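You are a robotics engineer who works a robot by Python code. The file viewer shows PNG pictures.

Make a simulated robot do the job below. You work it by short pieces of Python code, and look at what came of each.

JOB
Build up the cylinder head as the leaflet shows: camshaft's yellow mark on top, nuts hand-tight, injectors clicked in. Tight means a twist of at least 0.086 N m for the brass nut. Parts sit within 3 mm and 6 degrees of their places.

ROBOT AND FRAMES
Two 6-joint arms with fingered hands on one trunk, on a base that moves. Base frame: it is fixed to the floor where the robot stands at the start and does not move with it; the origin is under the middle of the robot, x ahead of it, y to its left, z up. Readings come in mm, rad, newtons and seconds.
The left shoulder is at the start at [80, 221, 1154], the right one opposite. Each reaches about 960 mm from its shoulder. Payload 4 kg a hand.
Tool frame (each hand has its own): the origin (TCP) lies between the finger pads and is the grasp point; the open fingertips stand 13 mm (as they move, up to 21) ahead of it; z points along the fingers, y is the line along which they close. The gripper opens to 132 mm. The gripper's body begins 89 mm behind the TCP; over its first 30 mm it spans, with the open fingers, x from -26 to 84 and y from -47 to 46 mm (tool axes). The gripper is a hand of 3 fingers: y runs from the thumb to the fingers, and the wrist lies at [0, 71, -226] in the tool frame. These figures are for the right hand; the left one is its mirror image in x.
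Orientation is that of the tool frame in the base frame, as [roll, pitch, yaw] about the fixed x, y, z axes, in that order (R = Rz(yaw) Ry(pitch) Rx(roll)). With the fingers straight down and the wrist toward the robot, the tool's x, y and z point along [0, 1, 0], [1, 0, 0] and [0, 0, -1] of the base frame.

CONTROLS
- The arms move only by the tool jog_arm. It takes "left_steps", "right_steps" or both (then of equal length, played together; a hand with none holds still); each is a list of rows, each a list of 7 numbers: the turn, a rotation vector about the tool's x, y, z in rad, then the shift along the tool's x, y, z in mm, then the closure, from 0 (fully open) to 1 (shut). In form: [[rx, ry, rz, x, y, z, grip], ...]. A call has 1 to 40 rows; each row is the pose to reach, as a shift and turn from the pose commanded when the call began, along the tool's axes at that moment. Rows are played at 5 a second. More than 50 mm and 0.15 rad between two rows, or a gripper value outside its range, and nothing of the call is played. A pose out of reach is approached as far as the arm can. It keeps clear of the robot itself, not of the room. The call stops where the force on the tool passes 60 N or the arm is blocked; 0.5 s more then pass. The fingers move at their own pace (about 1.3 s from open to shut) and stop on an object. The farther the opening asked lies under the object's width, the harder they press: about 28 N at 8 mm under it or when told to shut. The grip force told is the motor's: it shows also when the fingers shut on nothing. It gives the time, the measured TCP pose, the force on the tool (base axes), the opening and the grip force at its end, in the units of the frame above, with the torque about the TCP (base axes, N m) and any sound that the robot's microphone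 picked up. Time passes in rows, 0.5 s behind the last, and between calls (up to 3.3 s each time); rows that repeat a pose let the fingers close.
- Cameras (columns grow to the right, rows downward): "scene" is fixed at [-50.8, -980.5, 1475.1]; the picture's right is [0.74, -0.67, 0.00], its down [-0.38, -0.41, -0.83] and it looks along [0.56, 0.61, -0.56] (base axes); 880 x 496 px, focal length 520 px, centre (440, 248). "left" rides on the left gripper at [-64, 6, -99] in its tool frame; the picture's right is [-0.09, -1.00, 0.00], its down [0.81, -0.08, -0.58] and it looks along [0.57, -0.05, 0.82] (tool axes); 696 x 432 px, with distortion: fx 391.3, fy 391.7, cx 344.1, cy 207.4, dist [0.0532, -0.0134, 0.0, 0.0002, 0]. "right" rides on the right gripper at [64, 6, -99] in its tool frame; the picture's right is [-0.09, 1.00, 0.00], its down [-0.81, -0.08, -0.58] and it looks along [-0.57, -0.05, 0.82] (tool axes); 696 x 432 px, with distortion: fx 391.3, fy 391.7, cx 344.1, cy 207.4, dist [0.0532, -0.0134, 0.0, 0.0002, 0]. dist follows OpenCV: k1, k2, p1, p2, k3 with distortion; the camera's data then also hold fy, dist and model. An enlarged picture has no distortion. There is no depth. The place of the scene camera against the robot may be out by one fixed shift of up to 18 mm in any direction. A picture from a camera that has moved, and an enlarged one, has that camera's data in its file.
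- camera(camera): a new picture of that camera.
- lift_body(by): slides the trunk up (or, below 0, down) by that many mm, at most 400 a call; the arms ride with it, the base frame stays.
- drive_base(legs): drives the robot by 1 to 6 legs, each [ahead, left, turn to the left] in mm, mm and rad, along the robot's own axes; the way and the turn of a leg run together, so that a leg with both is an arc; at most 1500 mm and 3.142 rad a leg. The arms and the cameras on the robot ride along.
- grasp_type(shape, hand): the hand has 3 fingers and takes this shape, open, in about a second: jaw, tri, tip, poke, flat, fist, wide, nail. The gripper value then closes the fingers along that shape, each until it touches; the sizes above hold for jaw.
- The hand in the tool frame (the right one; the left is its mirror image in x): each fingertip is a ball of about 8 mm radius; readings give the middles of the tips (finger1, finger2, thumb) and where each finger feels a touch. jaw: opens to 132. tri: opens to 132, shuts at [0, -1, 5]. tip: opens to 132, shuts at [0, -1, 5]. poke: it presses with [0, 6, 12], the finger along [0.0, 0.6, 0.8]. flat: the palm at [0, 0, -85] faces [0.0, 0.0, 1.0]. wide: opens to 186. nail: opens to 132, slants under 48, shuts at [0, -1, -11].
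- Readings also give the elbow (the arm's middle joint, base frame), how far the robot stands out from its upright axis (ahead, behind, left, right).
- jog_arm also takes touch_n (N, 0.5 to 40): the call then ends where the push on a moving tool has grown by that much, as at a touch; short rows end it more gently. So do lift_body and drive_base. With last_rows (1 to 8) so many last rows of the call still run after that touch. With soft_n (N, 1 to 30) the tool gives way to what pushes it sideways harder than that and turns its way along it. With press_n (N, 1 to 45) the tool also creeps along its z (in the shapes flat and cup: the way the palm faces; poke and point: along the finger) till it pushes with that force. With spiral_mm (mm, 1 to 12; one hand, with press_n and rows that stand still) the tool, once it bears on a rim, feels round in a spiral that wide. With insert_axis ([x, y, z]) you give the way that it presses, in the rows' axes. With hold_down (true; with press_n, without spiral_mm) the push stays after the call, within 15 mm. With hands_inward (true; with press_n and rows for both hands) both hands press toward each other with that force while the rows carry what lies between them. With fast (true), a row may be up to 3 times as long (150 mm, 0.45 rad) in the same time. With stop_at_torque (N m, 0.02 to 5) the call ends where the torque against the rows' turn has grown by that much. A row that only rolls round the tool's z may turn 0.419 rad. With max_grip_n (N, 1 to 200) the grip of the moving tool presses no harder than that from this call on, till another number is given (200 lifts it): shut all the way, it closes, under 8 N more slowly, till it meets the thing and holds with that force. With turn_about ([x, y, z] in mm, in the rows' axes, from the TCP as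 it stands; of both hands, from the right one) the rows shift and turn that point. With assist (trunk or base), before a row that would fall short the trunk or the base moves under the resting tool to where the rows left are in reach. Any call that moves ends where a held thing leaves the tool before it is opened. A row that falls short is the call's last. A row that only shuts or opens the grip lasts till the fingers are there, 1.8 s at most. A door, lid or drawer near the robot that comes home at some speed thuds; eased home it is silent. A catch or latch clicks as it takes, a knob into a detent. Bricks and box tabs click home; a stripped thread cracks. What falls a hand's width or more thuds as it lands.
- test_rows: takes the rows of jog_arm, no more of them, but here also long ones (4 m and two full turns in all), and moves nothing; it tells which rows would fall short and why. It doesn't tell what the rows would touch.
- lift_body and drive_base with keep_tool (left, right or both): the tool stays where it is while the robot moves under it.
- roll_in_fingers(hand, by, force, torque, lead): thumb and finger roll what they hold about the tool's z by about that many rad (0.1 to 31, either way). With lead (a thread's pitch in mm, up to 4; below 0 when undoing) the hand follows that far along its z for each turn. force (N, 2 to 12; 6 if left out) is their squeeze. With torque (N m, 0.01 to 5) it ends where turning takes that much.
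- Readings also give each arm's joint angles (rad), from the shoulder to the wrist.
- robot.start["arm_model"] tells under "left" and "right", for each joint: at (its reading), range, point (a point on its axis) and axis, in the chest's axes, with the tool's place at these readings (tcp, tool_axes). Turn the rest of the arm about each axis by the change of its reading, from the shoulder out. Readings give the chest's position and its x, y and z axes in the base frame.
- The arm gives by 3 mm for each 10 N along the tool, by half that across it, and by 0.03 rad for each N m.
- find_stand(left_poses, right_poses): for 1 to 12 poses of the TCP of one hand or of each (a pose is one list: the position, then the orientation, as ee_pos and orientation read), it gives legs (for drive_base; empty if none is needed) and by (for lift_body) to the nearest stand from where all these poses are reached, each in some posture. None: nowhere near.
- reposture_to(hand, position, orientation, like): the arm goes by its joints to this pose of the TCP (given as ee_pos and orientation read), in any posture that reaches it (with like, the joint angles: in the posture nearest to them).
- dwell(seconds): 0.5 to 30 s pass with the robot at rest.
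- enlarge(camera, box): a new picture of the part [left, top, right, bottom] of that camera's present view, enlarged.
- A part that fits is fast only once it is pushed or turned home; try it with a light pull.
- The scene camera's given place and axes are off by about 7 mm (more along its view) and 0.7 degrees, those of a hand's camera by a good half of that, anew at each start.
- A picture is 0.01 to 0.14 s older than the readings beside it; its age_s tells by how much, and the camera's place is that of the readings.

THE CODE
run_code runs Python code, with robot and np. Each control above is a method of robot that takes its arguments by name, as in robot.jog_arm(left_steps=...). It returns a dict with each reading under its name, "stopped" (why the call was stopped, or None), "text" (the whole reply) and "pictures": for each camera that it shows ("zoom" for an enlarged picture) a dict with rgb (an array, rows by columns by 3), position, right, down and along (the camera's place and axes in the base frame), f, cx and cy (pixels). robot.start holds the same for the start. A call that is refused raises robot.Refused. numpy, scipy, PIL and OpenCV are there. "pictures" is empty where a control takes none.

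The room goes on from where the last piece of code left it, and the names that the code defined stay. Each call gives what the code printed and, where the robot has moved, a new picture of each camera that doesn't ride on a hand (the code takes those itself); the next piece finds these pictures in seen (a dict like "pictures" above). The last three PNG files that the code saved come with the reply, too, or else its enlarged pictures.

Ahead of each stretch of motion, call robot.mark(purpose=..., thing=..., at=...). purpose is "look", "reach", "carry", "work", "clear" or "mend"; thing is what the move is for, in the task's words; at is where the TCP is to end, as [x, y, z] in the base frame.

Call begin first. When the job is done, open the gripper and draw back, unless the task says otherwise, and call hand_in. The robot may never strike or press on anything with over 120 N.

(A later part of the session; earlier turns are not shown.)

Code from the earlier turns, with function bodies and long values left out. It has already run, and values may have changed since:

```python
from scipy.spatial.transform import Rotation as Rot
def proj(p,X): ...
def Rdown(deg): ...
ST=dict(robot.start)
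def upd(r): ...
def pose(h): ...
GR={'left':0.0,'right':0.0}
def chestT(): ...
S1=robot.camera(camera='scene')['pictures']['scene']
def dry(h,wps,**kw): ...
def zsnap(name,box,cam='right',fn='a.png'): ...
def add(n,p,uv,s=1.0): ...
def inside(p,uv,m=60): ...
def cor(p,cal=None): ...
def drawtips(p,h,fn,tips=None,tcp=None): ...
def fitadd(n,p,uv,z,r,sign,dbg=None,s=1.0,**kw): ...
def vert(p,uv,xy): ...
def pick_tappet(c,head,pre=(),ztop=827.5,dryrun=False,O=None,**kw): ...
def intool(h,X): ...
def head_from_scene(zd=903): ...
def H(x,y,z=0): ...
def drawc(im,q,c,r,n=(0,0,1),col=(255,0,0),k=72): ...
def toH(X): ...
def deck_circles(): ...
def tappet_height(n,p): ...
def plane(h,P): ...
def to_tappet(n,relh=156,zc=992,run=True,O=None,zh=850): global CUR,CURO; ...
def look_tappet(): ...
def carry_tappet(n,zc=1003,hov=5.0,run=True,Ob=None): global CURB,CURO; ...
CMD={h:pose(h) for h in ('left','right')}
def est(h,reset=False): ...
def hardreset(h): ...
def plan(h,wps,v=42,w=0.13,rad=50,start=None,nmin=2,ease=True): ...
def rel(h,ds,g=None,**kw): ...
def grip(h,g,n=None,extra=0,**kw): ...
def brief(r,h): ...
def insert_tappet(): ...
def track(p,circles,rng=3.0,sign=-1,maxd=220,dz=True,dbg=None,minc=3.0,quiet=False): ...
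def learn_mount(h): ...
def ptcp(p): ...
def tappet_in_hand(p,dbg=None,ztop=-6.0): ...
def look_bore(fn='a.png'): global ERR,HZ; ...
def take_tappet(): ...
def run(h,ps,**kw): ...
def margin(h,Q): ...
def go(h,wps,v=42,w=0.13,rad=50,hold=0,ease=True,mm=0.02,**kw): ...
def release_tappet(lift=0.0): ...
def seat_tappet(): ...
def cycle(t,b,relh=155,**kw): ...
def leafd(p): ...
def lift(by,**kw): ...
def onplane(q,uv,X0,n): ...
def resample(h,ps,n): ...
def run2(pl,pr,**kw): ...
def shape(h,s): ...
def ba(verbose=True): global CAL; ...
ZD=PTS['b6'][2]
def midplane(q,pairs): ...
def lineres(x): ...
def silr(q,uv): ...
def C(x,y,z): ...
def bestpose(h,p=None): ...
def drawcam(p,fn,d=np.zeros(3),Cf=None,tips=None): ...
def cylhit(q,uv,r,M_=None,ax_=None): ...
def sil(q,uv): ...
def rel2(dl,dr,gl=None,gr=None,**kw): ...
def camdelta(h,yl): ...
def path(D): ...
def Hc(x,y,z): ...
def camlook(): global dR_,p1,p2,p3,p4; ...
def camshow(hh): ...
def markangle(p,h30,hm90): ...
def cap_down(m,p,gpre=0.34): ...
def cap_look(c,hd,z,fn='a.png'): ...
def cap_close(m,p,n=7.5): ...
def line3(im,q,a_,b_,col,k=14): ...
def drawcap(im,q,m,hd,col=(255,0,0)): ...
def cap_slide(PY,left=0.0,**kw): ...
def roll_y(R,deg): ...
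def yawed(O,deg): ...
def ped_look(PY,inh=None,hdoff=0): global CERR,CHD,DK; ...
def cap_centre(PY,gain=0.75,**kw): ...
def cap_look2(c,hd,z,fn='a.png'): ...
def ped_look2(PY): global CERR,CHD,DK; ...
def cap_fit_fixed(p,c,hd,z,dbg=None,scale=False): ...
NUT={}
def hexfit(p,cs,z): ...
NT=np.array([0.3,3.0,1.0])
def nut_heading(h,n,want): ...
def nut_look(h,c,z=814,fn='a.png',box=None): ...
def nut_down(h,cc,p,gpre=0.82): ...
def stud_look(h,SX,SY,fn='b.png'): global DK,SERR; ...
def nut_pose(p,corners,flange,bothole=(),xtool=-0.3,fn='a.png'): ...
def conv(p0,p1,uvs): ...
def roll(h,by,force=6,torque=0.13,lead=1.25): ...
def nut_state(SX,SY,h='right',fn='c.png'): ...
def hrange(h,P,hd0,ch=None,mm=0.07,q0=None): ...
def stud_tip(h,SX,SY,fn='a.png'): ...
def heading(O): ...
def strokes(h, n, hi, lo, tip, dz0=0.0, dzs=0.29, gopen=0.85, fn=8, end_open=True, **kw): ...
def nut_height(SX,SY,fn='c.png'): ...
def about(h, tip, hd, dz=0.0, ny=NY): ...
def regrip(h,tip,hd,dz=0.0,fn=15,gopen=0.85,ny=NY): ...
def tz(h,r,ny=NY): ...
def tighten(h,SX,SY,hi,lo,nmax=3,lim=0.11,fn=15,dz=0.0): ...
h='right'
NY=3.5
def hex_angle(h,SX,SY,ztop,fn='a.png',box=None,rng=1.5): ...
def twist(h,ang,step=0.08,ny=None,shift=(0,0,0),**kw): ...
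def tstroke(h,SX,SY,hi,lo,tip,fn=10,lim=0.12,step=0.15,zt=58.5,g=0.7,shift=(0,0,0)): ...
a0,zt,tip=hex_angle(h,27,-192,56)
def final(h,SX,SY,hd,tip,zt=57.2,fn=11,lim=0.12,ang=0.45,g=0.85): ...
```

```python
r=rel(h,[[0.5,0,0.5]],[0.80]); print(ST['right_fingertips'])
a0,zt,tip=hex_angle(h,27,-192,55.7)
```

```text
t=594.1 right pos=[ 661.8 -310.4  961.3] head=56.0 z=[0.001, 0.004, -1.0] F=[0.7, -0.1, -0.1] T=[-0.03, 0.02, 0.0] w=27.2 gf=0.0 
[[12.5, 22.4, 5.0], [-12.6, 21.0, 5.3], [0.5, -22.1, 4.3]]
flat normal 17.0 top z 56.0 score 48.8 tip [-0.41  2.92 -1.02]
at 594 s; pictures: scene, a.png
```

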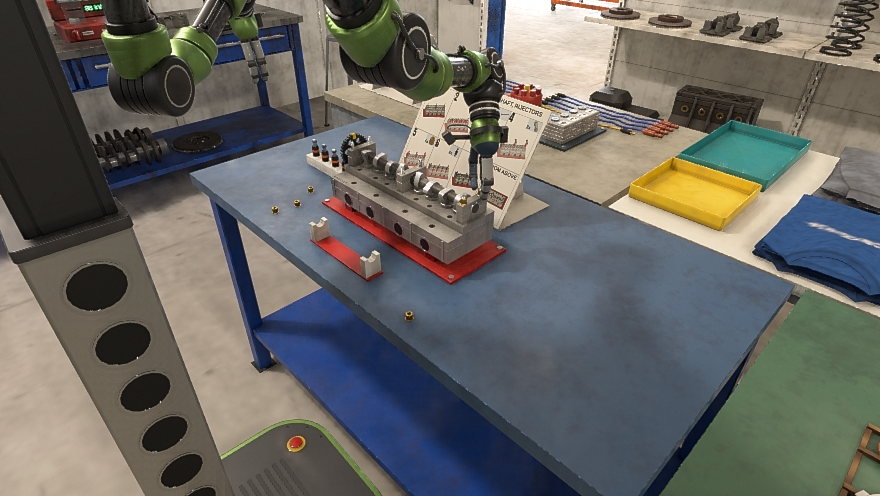

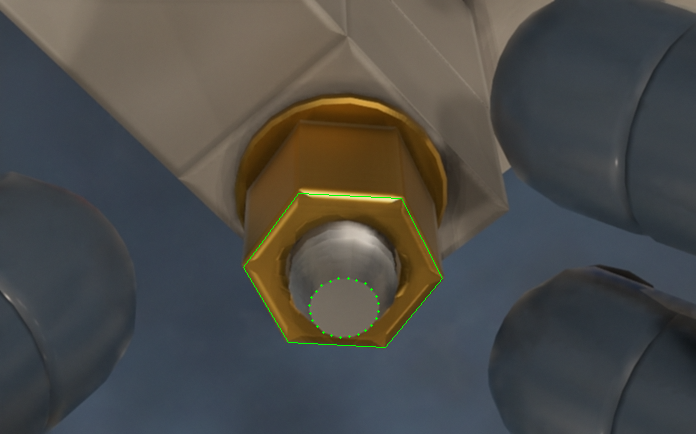

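```python
def tzp(h,r,piv):
    F=np.array(r.get(h+'_mean force',r[h+'_ft_force'])); T=np.array(r[h+'_ft_torque']); O=pose(h)[1]; return float((T-np.cross(O@np.array(piv)*1e-3,F))[2])
def pinch2(h,SX,SY,a0,tip,want,zt=57.3,fn=16,piv=(5,0.5,0),g=0.85,gopen=0.8):
    piv=np.array(piv,float); hd=want+((a0-24.5+3-want+30)%60-30); Pc,Oc=CMD[h]; h0=heading(Oc); h0=hd+((h0-hd+180)%360-180); m=max(2,int(np.ceil(abs(hd-h0)/20)))
    robot.mark(purpose='work',thing='brass nut',at=H(SX,SY,zt).tolist())
    t0=np.array([tip[0],tip[1],0]); ax=Pc+Oc@t0; ps=[] if GR[h]<0.87 else [(Pc,Oc,gopen)]
    for f in np.linspace(0,1,m+1)[1:]:
        O=Rdown(h0+(hd-h0)*f); P=ax-O@(t0+(piv-t0)*f*g); P[2]=Pc[2]+(ZD+zt-Pc[2])*f; ps.append((P,O,gopen))
    ps+=[ps[-1]]; r=run(h,ps,fast=True); return hd
def twist2(h,ang,piv,step=0.04,**kw):
    m=int(np.ceil(abs(ang)/step)); Pc,Oc=CMD[h]; rows=[[0,0,float(ang*k/m),0,0,0,1.0] for k in range(1,m+1)]; piv=np.array(piv,float)
    r=upd(robot.jog_arm(**{h+'_steps':rows},turn_about=piv.tolist(),**kw))
    if r.get('stopped'): hardreset(h)
    else:
        O2=Oc@Rot.from_rotvec([0,0,ang]).as_matrix(); CMD[h]=(Pc+Oc@piv-O2@piv,O2); est(h)
    brief(r,h); print('Tz',round(tzp(h,r,piv),3),ST[h+'_fingertips']); return r
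hd=pinch2(h,27,-192,a0,tip,116)
a0,zt,tip=hex_angle(h,27,-192,55.7)
```

```text
t=595.4 right pos=[ 667.8 -308.   960.7] head=115.4 z=[0.001, -0.002, -1.0] F=[0.7, -0.3, 0.2] T=[-0.04, -0.02, 0.01] w=25.4 gf=0.0 
flat normal 16.0 top z 55.8 score 52.9 tip [ 4.33  2.52 -2.75]
at 595 s; pictures: scene, a.png
```

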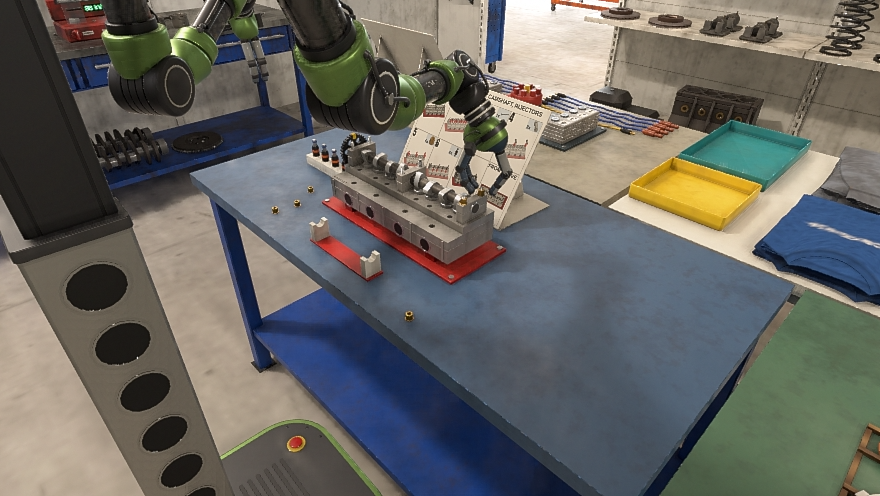

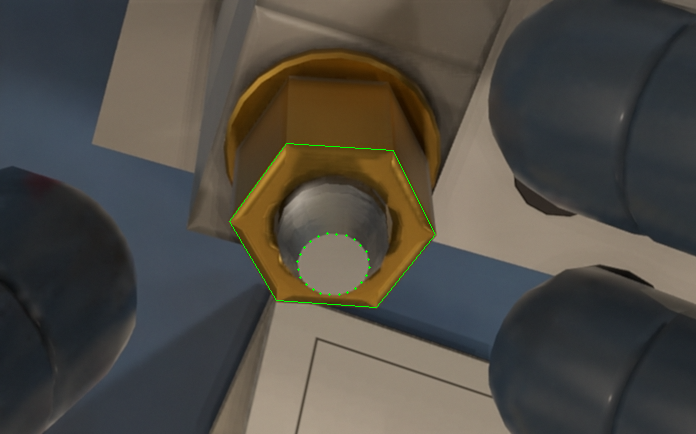

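```python
r=grip(h,1.0,16,extra=1); print('Tz0',round(tzp(h,r,[4.5,2,0]),3))
zsnap('n3z',[280,105,410,215],h,'b.png'); nut_state(27,-192,None)
```

```text
t=597.0 right pos=[ 668.  -308.4  960.2] head=115.2 z=[-0.001, -0.003, -1.0] F=[0.39, -0.32, 0.15] T=[0.03, 0.03, -0.02] w=2.1 gf=16.2 
    {'right_touch': [[10.6, 9.4, 6.7], None, [1.8, -3.5, 3.7]]}
[[12.0, 13.4, 5.9], [-11.8, 0.7, 1.8], [-0.5, -7.6, 4.0]]
Tz0 -0.022
at 597 s; pictures: scene, b.png, c.png
```

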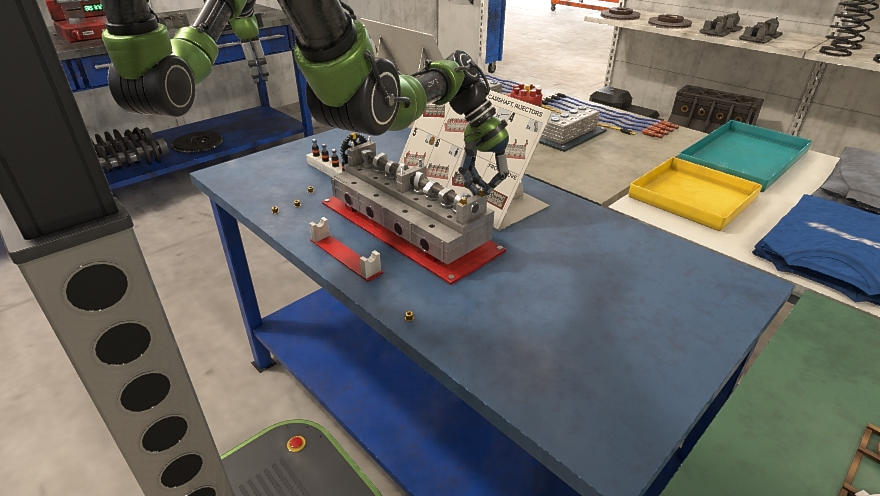

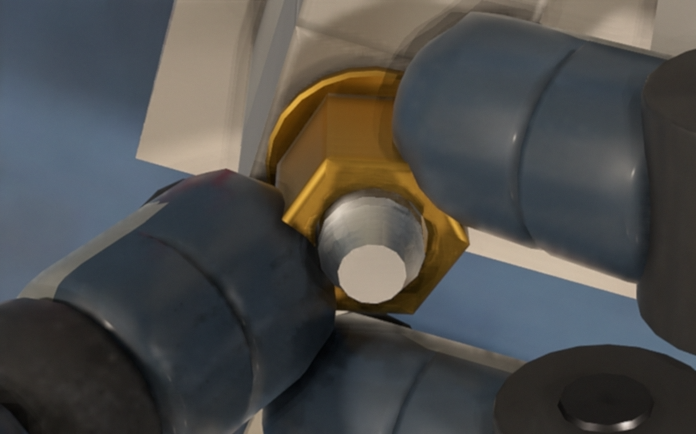

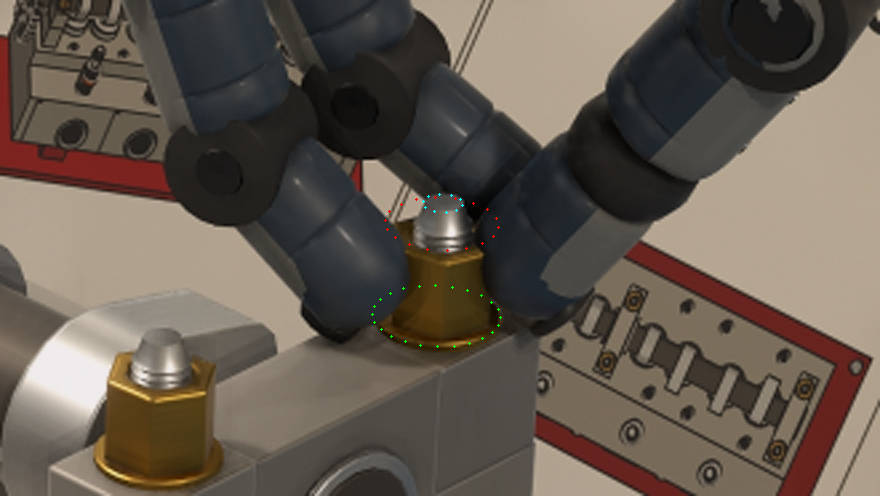

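```python
r=twist2(h,0.36,(5,3,0),stop_at_torque=0.13)
zsnap('n3z',[280,105,410,215],h,'b.png')
```

```text
t=599.3 right pos=[ 668.1 -310.4  960. ] head=101.1 z=[-0.002, -0.002, -1.0] F=[0.4, -3.3, 0.7] T=[0.01, 0.05, 0.12] w=2.3 gf=16.6 STOP: stopped in row 7 (right hand): the torque grew by the amount asked; the commanded pose is now the measured one
    {'right_touch': [[8.9, 8.4, 7.0], None, [2.0, -2.7, 3.9]]}
Tz 0.103 [[12.1, 12.7, 5.8], [-12.0, 0.7, 2.7], [-0.5, -7.6, 4.0]]
at 599 s; pictures: scene, b.png
```

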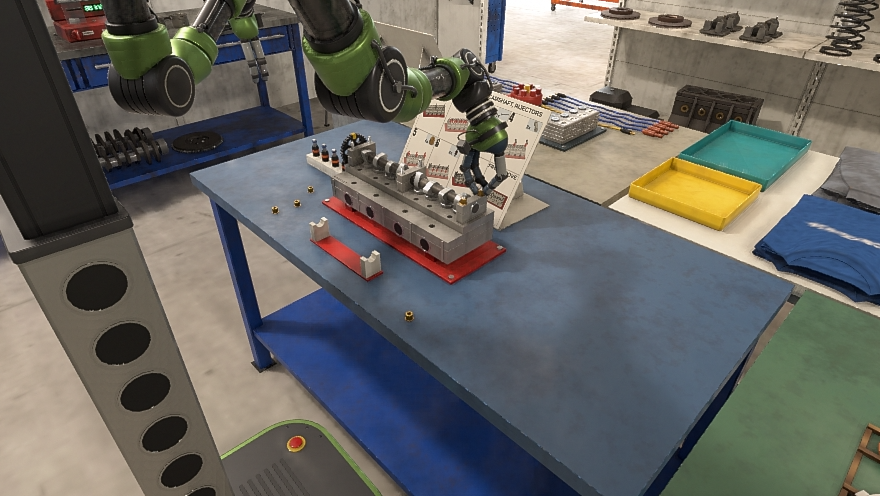

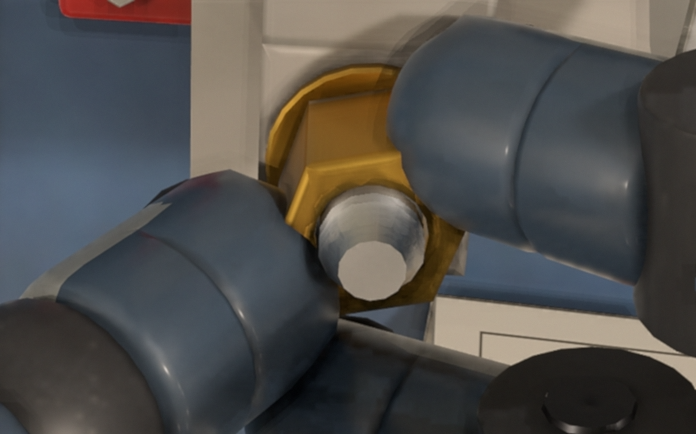

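```python
r=twist2(h,0.09,(5,3,0),step=0.03,stop_at_torque=0.05)
zsnap('n3z',[280,105,410,215],h,'b.png')
```

```text
t=600.4 right pos=[ 667.4 -311.5  959.8] head=98.6 z=[-0.01, -0.002, -1.0] F=[-0.7, -1.9, 0.1] T=[0.03, 0.03, 0.1] w=2.4 gf=16.2 STOP: stopped in row 3 (right hand): the torque grew by the amount asked; the commanded pose is now the measured one
    {'right_touch': [[7.8, 10.3, 5.7], None, [2.2, -3.8, 3.6]]}
Tz 0.088 [[12.1, 12.7, 5.8], [-12.0, 0.7, 2.7], [-0.5, -7.6, 4.0]]
at 600 s; pictures: scene, b.png
```

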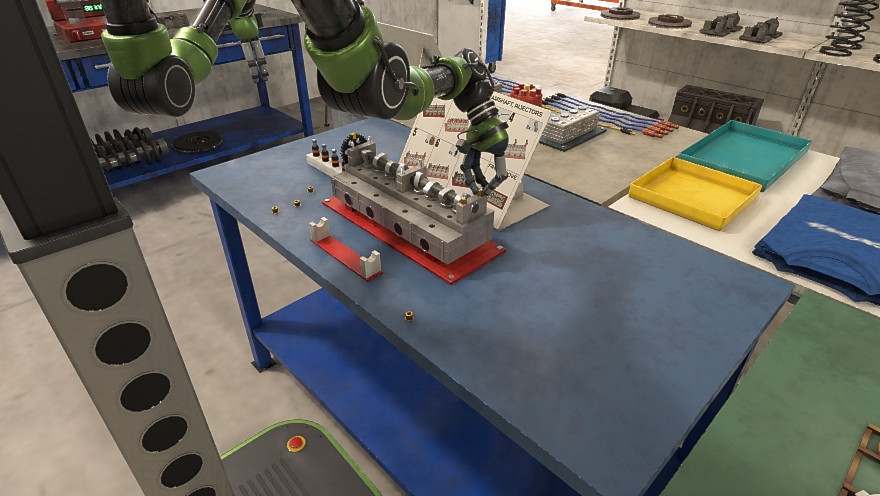

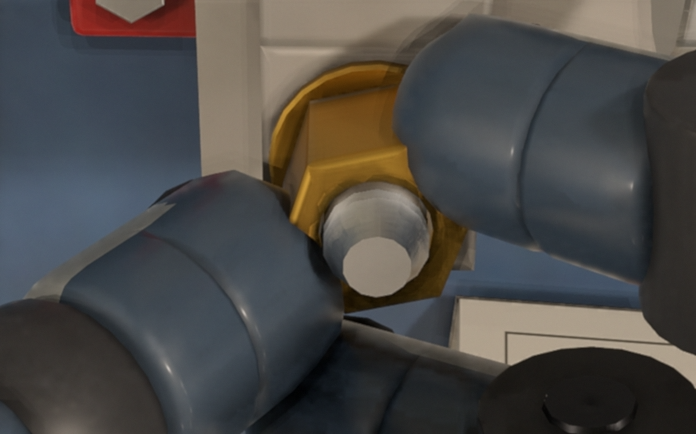

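```python
robot.mark(purpose='clear',thing='brass nut',at=H(27,-192,62).tolist())
r=rel(h,[[0,0,0],[0,0,3]],[0.8,0.8])
a0,zt,tip=hex_angle(h,27,-192,55.7)
P,O=CMD[h]; hd=nut_heading(h,'n1',130); On=Rdown(hd); c=NUT['n1'][0]; Pn=c-On@NT
wps=[(P+[0,0,24],O,0.8),(P+[-60,-45,28],Rdown(108),0.78),(Pn+[45,0,85],On,0.76),(Pn+[0,0,25],On,0.75)]
ps,Q=dry(h,wps,v=42,rad=25); print(hd)
```

```text
t=602.2 right pos=[ 666.6 -309.7  963.9] head=98.4 z=[-0.007, -0.004, -1.0] F=[0.1, 0.2, 0.6] T=[-0.01, 0.01, -0.01] w=27.4 gf=0.0 
flat normal 16.0 top z 55.8 score 61.6 tip [ 4.53  3.53 -0.96] 
right rows 11 ikerr 0.0 qmin [-0.5  -0.36  1.06 -0.75 -1.7  -1.86] qmax [-0.35  0.45  1.72 -0.67 -1.06 -1.35] low elbow [ 153. -449. 1206.]
{'table': (27, 'fing', 10), 'head': (34, 'fing', 5), 'ped3': (5, 'fing', 0), 'cam': (15, 'fing', 0)}
141.43002438091156
at 602 s; pictures: scene, a.png
```

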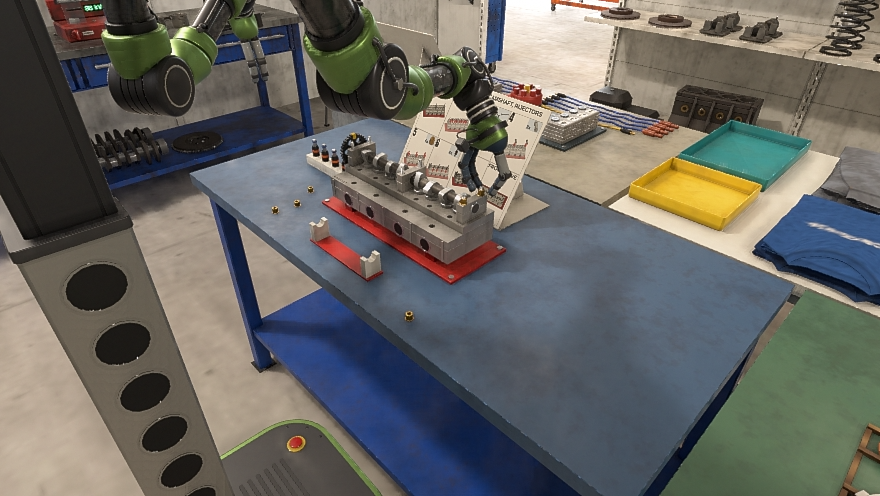

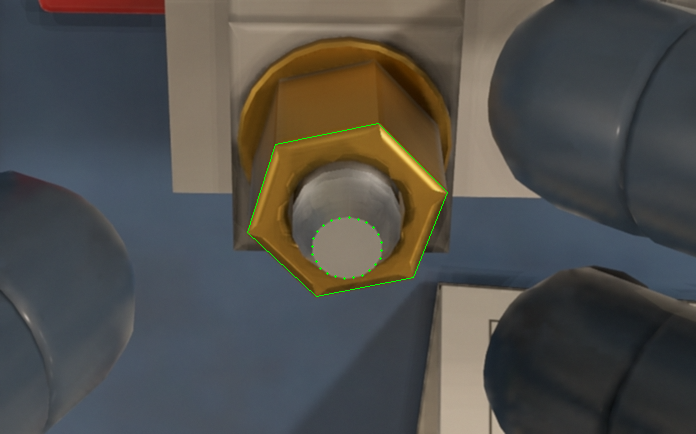

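```python
robot.mark(purpose='reach',thing='brass nut',at=(Pn+[0,0,25]).tolist())
r=go(h,wps,v=42,rad=25)
cc,p=nut_look(h,c)
```

```text
t=605.6 right pos=[ 402.9 -386.2  837.9] head=141.1 z=[0.003, 0.003, -1.0] F=[0.4, 0.5, -0.2] T=[0.0, 0.01, -0.03] w=32.6 gf=0.0 
nut [ 399.83 -384.94  814.  ] r 4.23 0.05 in tool [ 1.37  4.98 23.89]
at 606 s; pictures: scene, a.png
```

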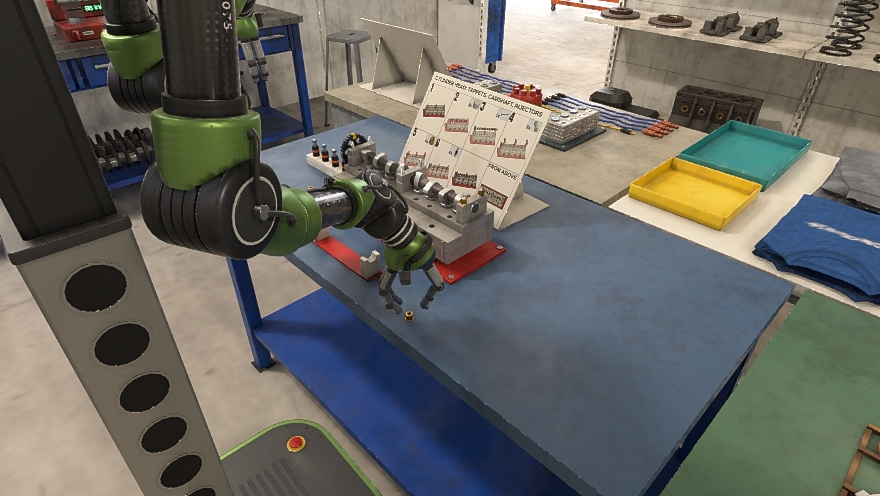

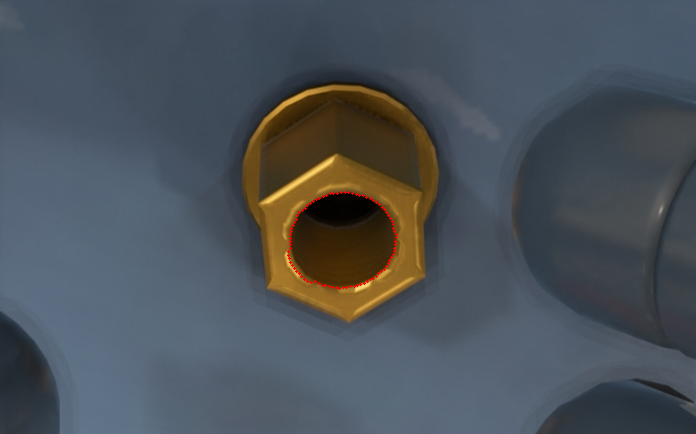

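```python
NT=np.array([0.0,3.3,1.8])
robot.mark(purpose='reach',thing='brass nut',at=(cc-On@NT).tolist())
nut_down(h,cc,p); cc,p=nut_look(h,cc)
```

```text
t=606.7 right pos=[ 401.  -386.1  816.3] head=141.1 z=[0.003, 0.003, -1.0] F=[-0.1, 0.0, -0.5] T=[0.0, 0.01, -0.01] w=22.3 gf=0.0 
nut [ 400.15 -383.04  814.  ] r 4.29 0.09 in tool [-0.57  2.83  3.64]
at 607 s; pictures: scene, a.png
```

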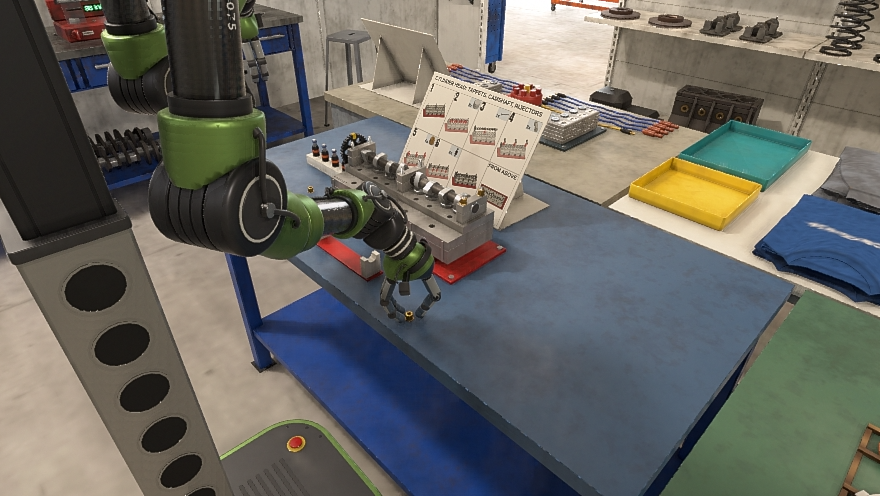

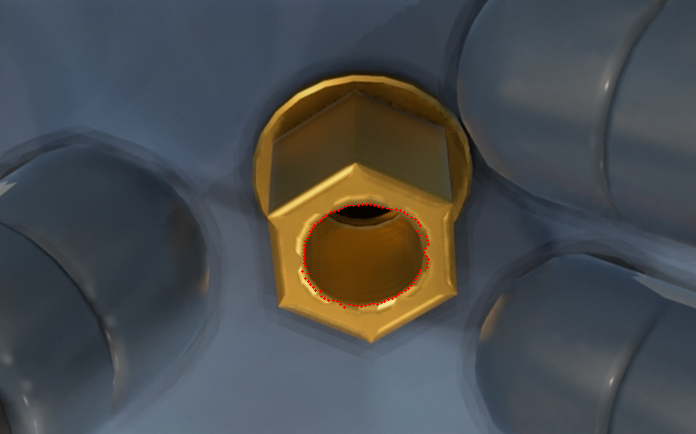

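```python
robot.mark(purpose='carry',thing='brass nut',at=H(-27,0,83).tolist())
r=rel(h,[[0,0,-1.7],[0,0,-1.7],[0,0,-1.7]],[0.86,1,1],max_grip_n=5); print(ST['right_fingertips'])
cc,p=nut_look(h,cc,box=[285,115,415,215]); P,O=ptcp(p); NTOP=O.T@(cc-P)
uv=proj(cor(S1),cc); zsnap('s',[uv[0]-20,uv[1]-12,uv[0]+20,uv[1]+12],'scene','b.png')
print(hrange(h,H(-27,0,83),170),hrange(h,H(-27,0,59),170))
```

```text
t=608.5 right pos=[ 400.9 -385.3  815.6] head=141.1 z=[0.003, 0.003, -1.0] F=[0.0, -0.01, 0.27] T=[-0.01, 0.02, 0.0] w=3.1 gf=3.8 
    {'right_touch': [[5.7, 5.6, 5.8], [-5.8, 7.1, 5.7], [-0.2, -2.7, 3.9]]}
[[12.2, 8.6, 5.7], [-11.9, 11.5, 4.9], [-0.1, -10.0, 4.3]]
nut [ 397.75 -382.73  814.  ] r 4.36 0.15 in tool [-0.45  4.6   1.67]
[206, 66] [206, 86]
at 609 s; pictures: scene, a.png, b.png
```

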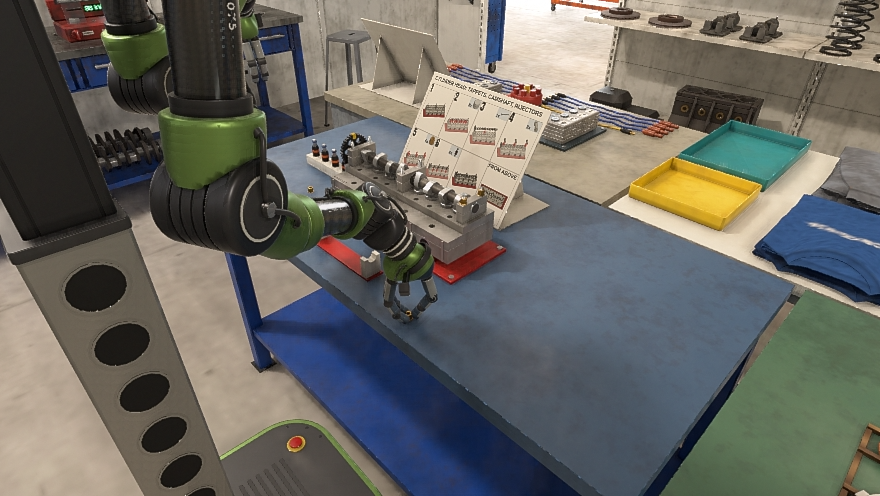

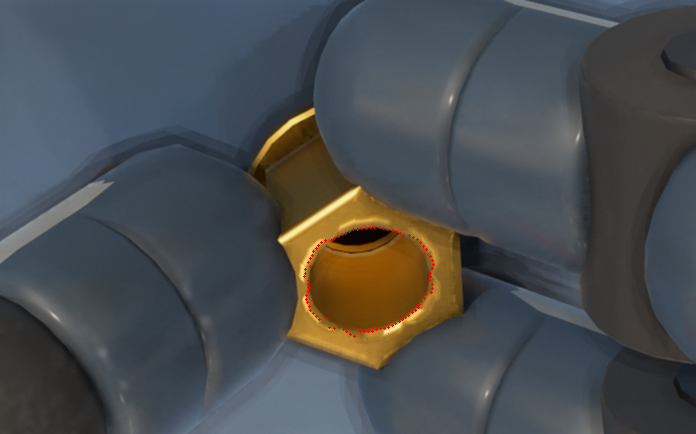

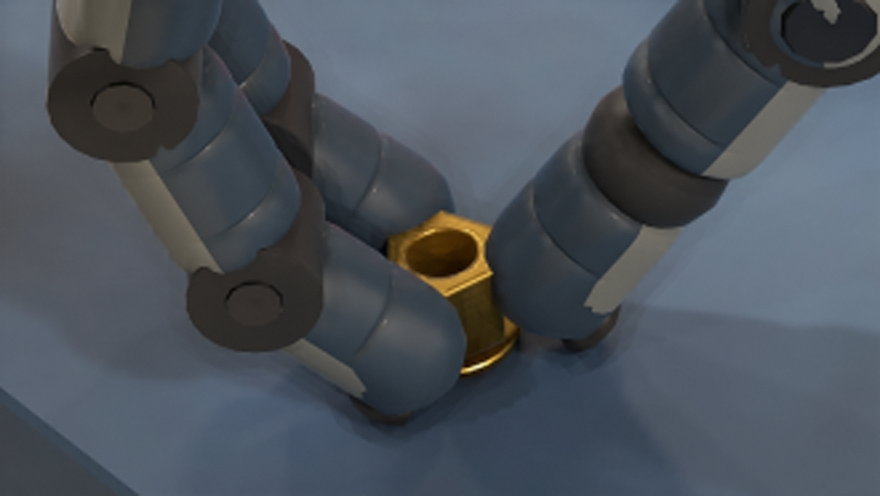

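```python
c0,A=chestT(); print(c0)
for dzz in (0,-15,-30):
    ch=(c0+[0,0,dzz],A)
    print(dzz,'R',[hrange('right',H(-27,0,z),170,ch) for z in (83,60,57)])
    for s in ((27,0),(-27,192),(27,192)):
        print('   L',s,[hrange('left',H(*s,z),plane('left',H(*s,z))-120,ch) for z in (83,60)])
```

```text
[  80.  -225.2 1583. ]
0 R [[206, 66], [206, 86], [206, 90]]
   L (27, 0) [[np.float64(-68.51375892811095), np.float64(-180.51375892811095)], [np.float64(-56.513758928110946), np.float64(-180.51375892811095)]]
   L (-27, 192) [[np.float64(-61.77024537329538), np.float64(-157.77024537329538)], [np.float64(-53.77024537329538), np.float64(-157.77024537329538)]]
   L (27, 192) [[np.float64(-50.608027511883506), np.float64(-158.6080275118835)], [np.float64(-42.608027511883506), np.float64(-158.6080275118835)]]
-15 R [[206, 82], [206, 74], [206, 78]]
   L (27, 0) [[np.float64(-76.51375892811095), np.float64(-180.51375892811095)], [np.float64(-68.51375892811095), np.float64(-180.51375892811095)]]
   L (-27, 192) [[np.float64(-65.77024537329538), np.float64(-157.77024537329538)], [np.float64(-57.77024537329538), np.float64(-157.77024537329538)]]
   L (27, 192) [[np.float64(-58.608027511883506), np.float64(-158.6080275118835)], [np.float64(-50.608027511883506), np.float64(-158.6080275118835)]]
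-30 R [[206, 94], [206, 54], [206, 62]]
   L (27, 0) [[np.float64(-80.51375892811095), np.float64(-180.51375892811095)], [np.float64(-72.51375892811095), np.float64(-180.51375892811095)]]
   L (-27, 192) [[np.float64(-69.77024537329538), np.float64(-157.77024537329538)], [np.float64(-61.77024537329538), np.float64(-157.77024537329538)]]
   L (27, 192) [[np.float64(-62.608027511883506), np.float64(-158.6080275118835)], [np.float64(-54.608027511883506), np.float64(-158.6080275118835)]]
at 609 s; pictures: none, as the robot has not moved
```

```python
NAX=np.array([0.0,0.0,-1.]); NTOP=np.array([-0.4,4.5,1.2])
P,O=CMD[h]; Os=Rdown(200); Ps=H(-27,0,61+9)-Os@(NTOP-12.5*NAX)
wps=[(P+[0,0,30],O,1),(P+[55,70,140],Rdown(160),1),(Ps+[-40,-45,18],Rdown(192),1),(Ps+[0,0,12],Os,1),(Ps,Os,1)]
ps,Q=dry(h,wps,v=38,rad=25)
robot.mark(purpose='carry',thing='brass nut',at=Ps.tolist())
r=go(h,wps,v=38,rad=25)
p=zsnap('n',[285,115,415,215],h,'a.png'); stud_look(h,-27,0); nut_state(-27,0,None)
```

```text
right rows 13 ikerr 0.0 qmin [-0.67 -0.36  1.33 -0.76 -1.2  -2.75] qmax [-0.5   0.29  1.85 -0.25 -0.96 -1.61] low elbow [ 152. -452. 1206.]
{'table': (19, 'fing', 0), 'ped2': (7, 'fing', 12), 'cam': (21, 'fing', 12)}
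t=612.4 right pos=[ 606.2 -118.   987.9] head=199.9 z=[0.002, 0.003, -1.0] F=[0.1, 0.2, -1.7] T=[-0.03, -0.03, 0.0] w=2.4 gf=4.8 
    {'right_touch': [[6.5, 5.9, 5.9], [-6.6, 6.4, 6.3], [0.7, -1.9, 3.7]]}
track [ 0.33 -0.52  0.28] inliers 105 / 113
nut bottom rel. stud tip [ 1.7  -0.99  8.58]
at 612 s; pictures: scene, a.png, b.png, c.png
```

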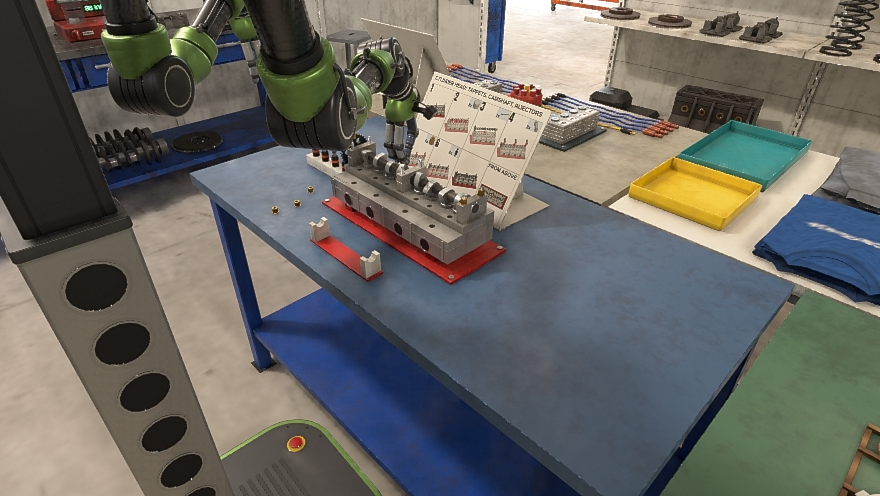

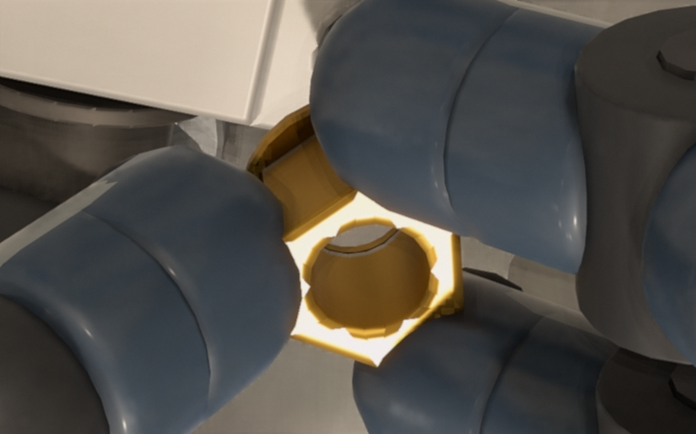

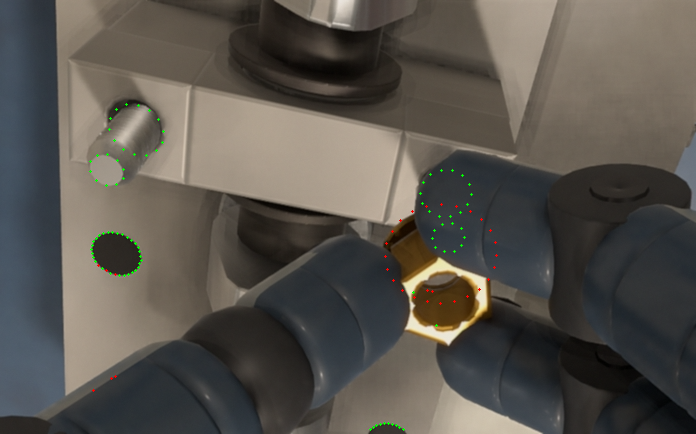

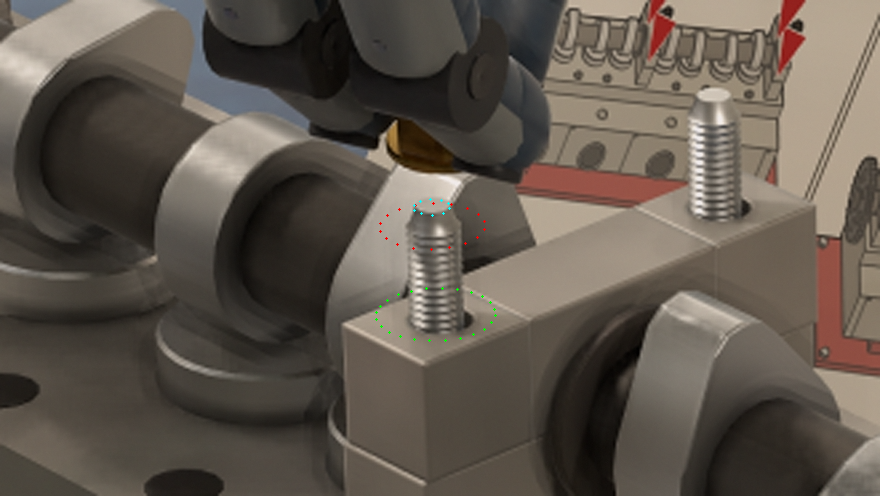

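```python
def seat(h,SX,SY,g=0.75):
    D=-(SERR)*[g,g,0]; dz=max(SERR[2]-4,1)
    r=rel(h,[D*0.6+[0,0,-dz*0.4],D+[0,0,-dz*0.8],D+[0,0,-dz]])
    stud_look(h,SX,SY)
    if np.linalg.norm(SERR[:2])>1.3: return None
    D=-(SERR)*[0.5,0.5,0]; robot.mark(purpose='carry',thing='brass nut',at=H(SX,SY,61).tolist()); L=SERR[2]+16.5
    r=rel(h,[D+[0,0,-z] for z in list(np.arange(2.5,L-4,2.5))+[L-3.5,L-2,L-1,L]],touch_n=3.5)
    tip=stud_tip(h,SX,SY); nut_state(SX,SY,None); return tip
tip=seat(h,-27,0)
```

```text
t=613.3 right pos=[ 604.6 -116.2  984.6] head=199.9 z=[0.002, 0.003, -1.0] F=[0.1, -0.7, 0.8] T=[0.01, 0.02, 0.02] w=2.4 gf=4.8 
    {'right_touch': [[6.0, 6.4, 5.8], [-5.9, 6.0, 6.3], [0.0, -2.2, 4.1]]}
track [-0.18 -0.41  1.42] inliers 94 / 109
nut bottom rel. stud tip [0.01 0.67 4.68]
t=615.5 right pos=[ 603.6 -117.5  965.3] head=200.0 z=[-0.002, -0.001, -1.0] F=[-0.2, -2.1, -0.7] T=[-0.05, 0.04, 0.03] w=2.5 gf=5.3 STOP: stopped in row 9 (right hand): the force on the tool changed by as much as was asked; the commanded pose now lies on the row's line, as far along as the tool got
    {'right_touch': [[6.5, 8.1, 11.9], [-6.3, 8.1, 10.0], [-0.5, -3.0, 3.8]]}
stud tip in tool [-1.12  4.18  3.17] d [ 0.31  0.08 -0.  ]
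at 616 s; pictures: scene, b.png, a.png, c.png
```

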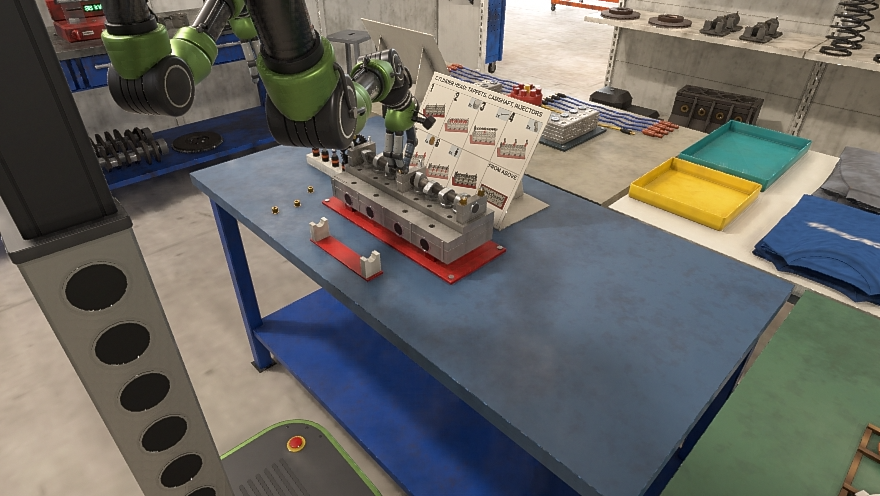

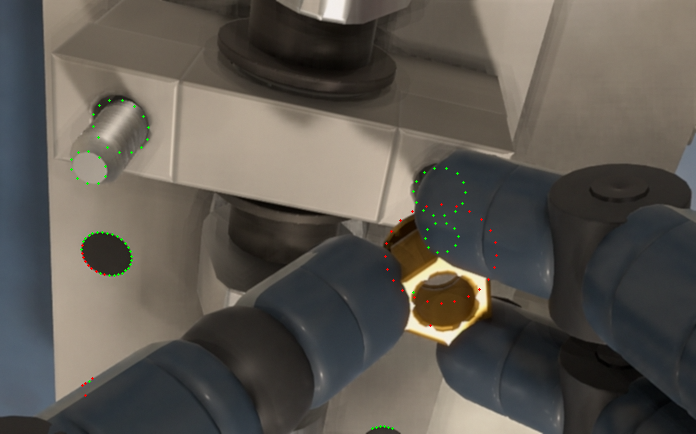

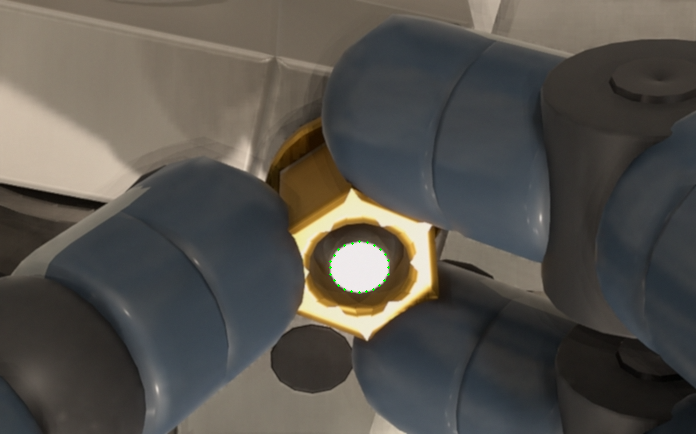

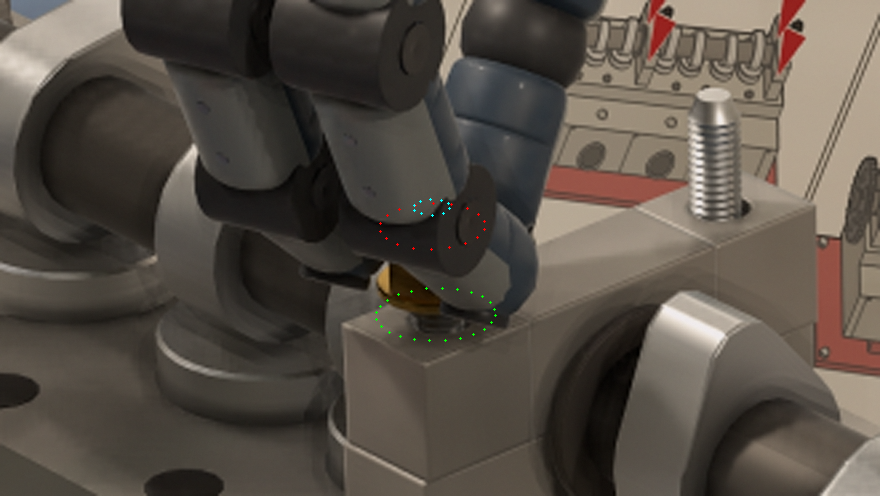

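```python
def rundown(h,SX,SY,hi,lo,tip,zt=61.0,first=True,zend=56.5,zmin=58.7):
    robot.mark(purpose='work',thing='brass nut',at=H(SX,SY,zmin).tolist()); a0=None
    while zt>zend:
        n=3 if first else (2 if zt>zend+0.45 else 1)
        zc=CMD[h][0][2]-ZD; want=max(zmin,zt-0.42*n+0.7); dzs=float(np.clip((zc-want)/(n-1 if first else n),-0.4,0.7))
        t=tip*[1,0,0]+[0,NY+0.5,0] if first else tip*[0.55,0.55,0]+[0,0.45*NY,0]
        r=strokes(h,n,hi,lo,t,dzs=dzs,fn=7); first=False
        if r.get('stopped') or any('out of reach' in k for k in r): break
        z0=zt; a0,zt,tip=hex_angle(h,SX,SY,zt-0.42*n)
        if abs(tip[0])>3 or abs(tip[1]-NY)>3 or z0-zt<0.1*n-0.25: print('check'); break
    nut_state(SX,SY,None); return a0,zt,tip
a0,zt,tip=rundown(h,-27,0,202,88,tip,zend=58.5)
```

```text
t=628.7 right pos=[ 599.3 -119.7  963.8] head=88.1 z=[-0.0, -0.001, -1.0] F=[0.4, -0.6, -0.8] T=[0.01, -0.06, 0.01] w=20.1 gf=0.0 
flat normal 51.0 top z 59.6 score 52.2 tip [-1.17  1.44  0.54] 
t=639.0 right pos=[ 601.1 -120.2  962.1] head=87.8 z=[-0.002, 0.001, -1.0] F=[0.1, -0.5, -0.4] T=[0.01, 0.0, 0.0] w=21.5 gf=0.0 
flat normal 35.0 top z 58.5 score 36.9 tip [ 0.12  2.65 -0.54]
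at 639 s; pictures: scene, a.png, c.png
```

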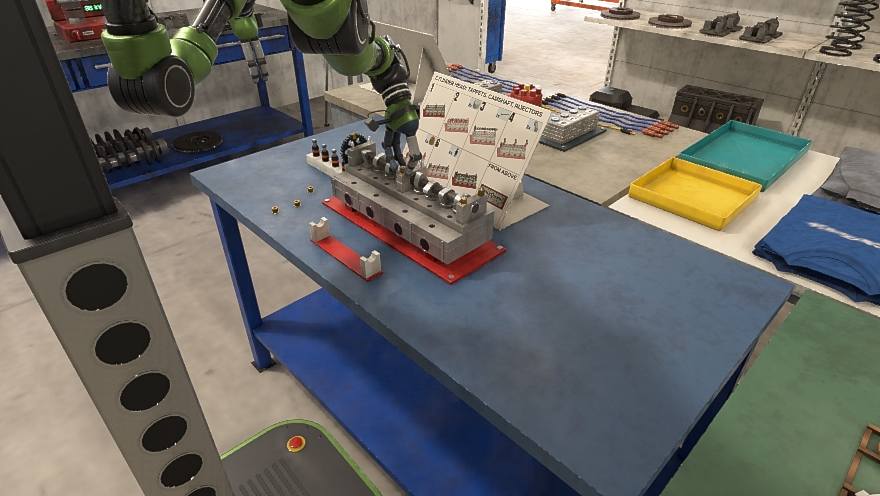

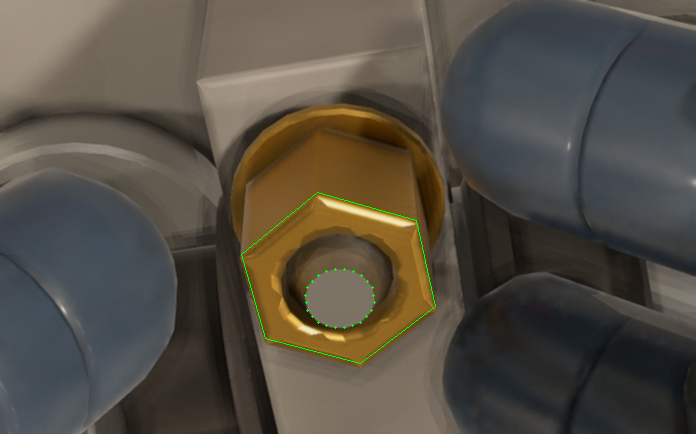

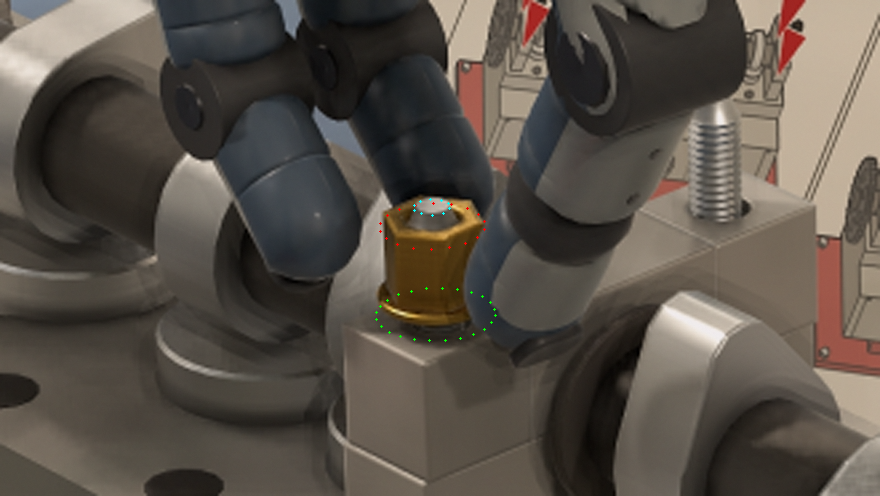

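```python
a0,zt,tip=rundown(h,-27,0,202,88,tip,zt=zt,first=False,zend=56.5)
```

```text
t=649.5 right pos=[ 599.5 -120.7  961.1] head=88.0 z=[-0.003, -0.003, -1.0] F=[0.5, 0.4, -1.0] T=[-0.01, -0.02, 0.02] w=20.1 gf=0.1 
flat normal 39.0 top z 57.8 score 34.5 tip [-0.18  2.49 -2.12] 
t=660.3 right pos=[ 600.3 -123.1  960.2] head=88.1 z=[0.001, -0.002, -1.0] F=[-0.1, -0.2, 0.7] T=[-0.02, 0.0, -0.01] w=18.2 gf=0.0 
flat normal 40.0 top z 57.0 score 42.7 tip [-1.24  4.47 -2.14] 
t=671.5 right pos=[ 601.6 -121.4  962.4] head=88.0 z=[-0.001, -0.002, -1.0] F=[-0.8, -0.4, 0.0] T=[0.02, -0.03, -0.02] w=21.0 gf=0.1 
flat normal 37.0 top z 56.1 score 43.6 tip [ 1.64  3.38 -2.22]
at 672 s; pictures: scene, a.png, c.png
```

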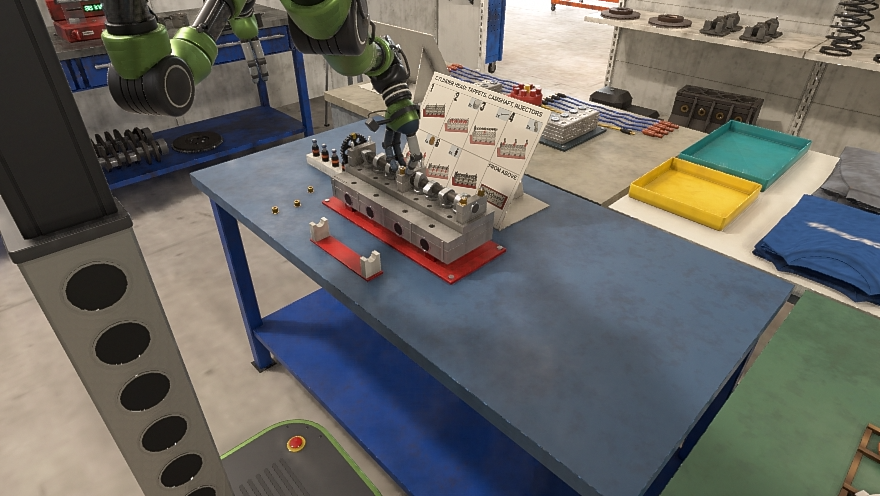

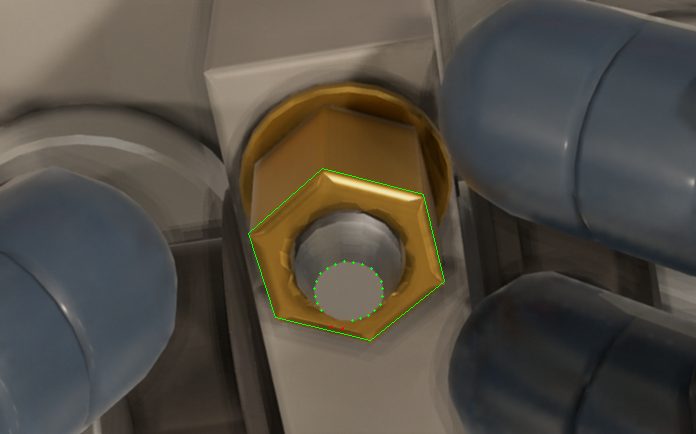

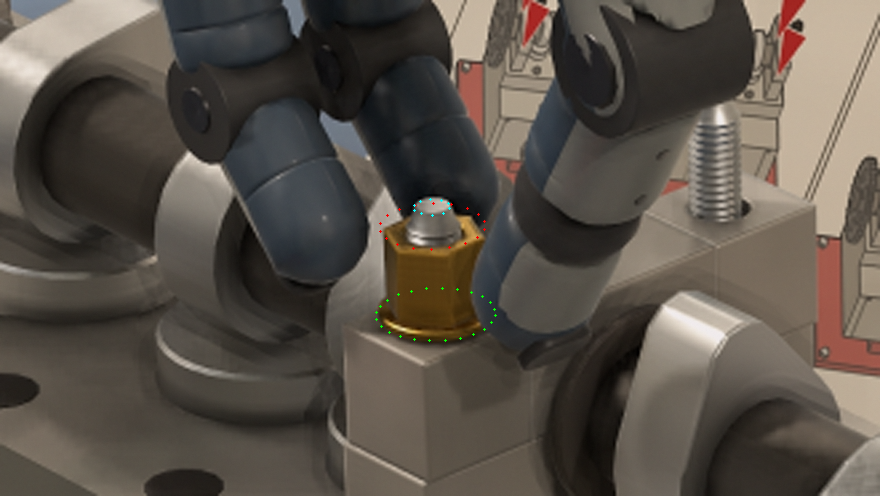

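```python
r=tstroke(h,-27,0,202,88,tip,fn=9,lim=0.07,step=0.14,zt=58.3,g=0.5)
tip=stud_tip(h,-27,0); nut_state(-27,0,None)
```

```text
t=674.7 right pos=[ 604.5 -117.3  962.3] head=201.9 z=[0.0, 0.003, -1.0] F=[0.03, 0.19, 0.22] T=[-0.03, -0.04, 0.05] w=4.7 gf=6.3 
    {'right_touch': [[6.1, 8.5, 8.3], [-6.8, 6.2, 6.5], [1.2, -3.0, 3.3]]}
t=678.2 right pos=[ 599.7 -123.4  961.1] head=88.1 z=[-0.0, -0.005, -1.0] F=[0.3, -0.9, 1.0] T=[0.05, 0.01, -0.01] w=4.2 gf=6.6 
    {'right_touch': [[5.6, 6.1, 5.7], [-7.3, 7.2, 4.8], [0.7, -1.7, 3.4]]}
  Tz before 0.051 after -0.009 [[12.9, 7.4, 5.6], [-12.3, 10.0, 4.8], [-0.3, -9.1, 2.5]]
stud tip in tool [-0.72  4.81 -2.4 ] d [ 1.   -0.35 -0.  ]
at 678 s; pictures: scene, a.png, c.png
```

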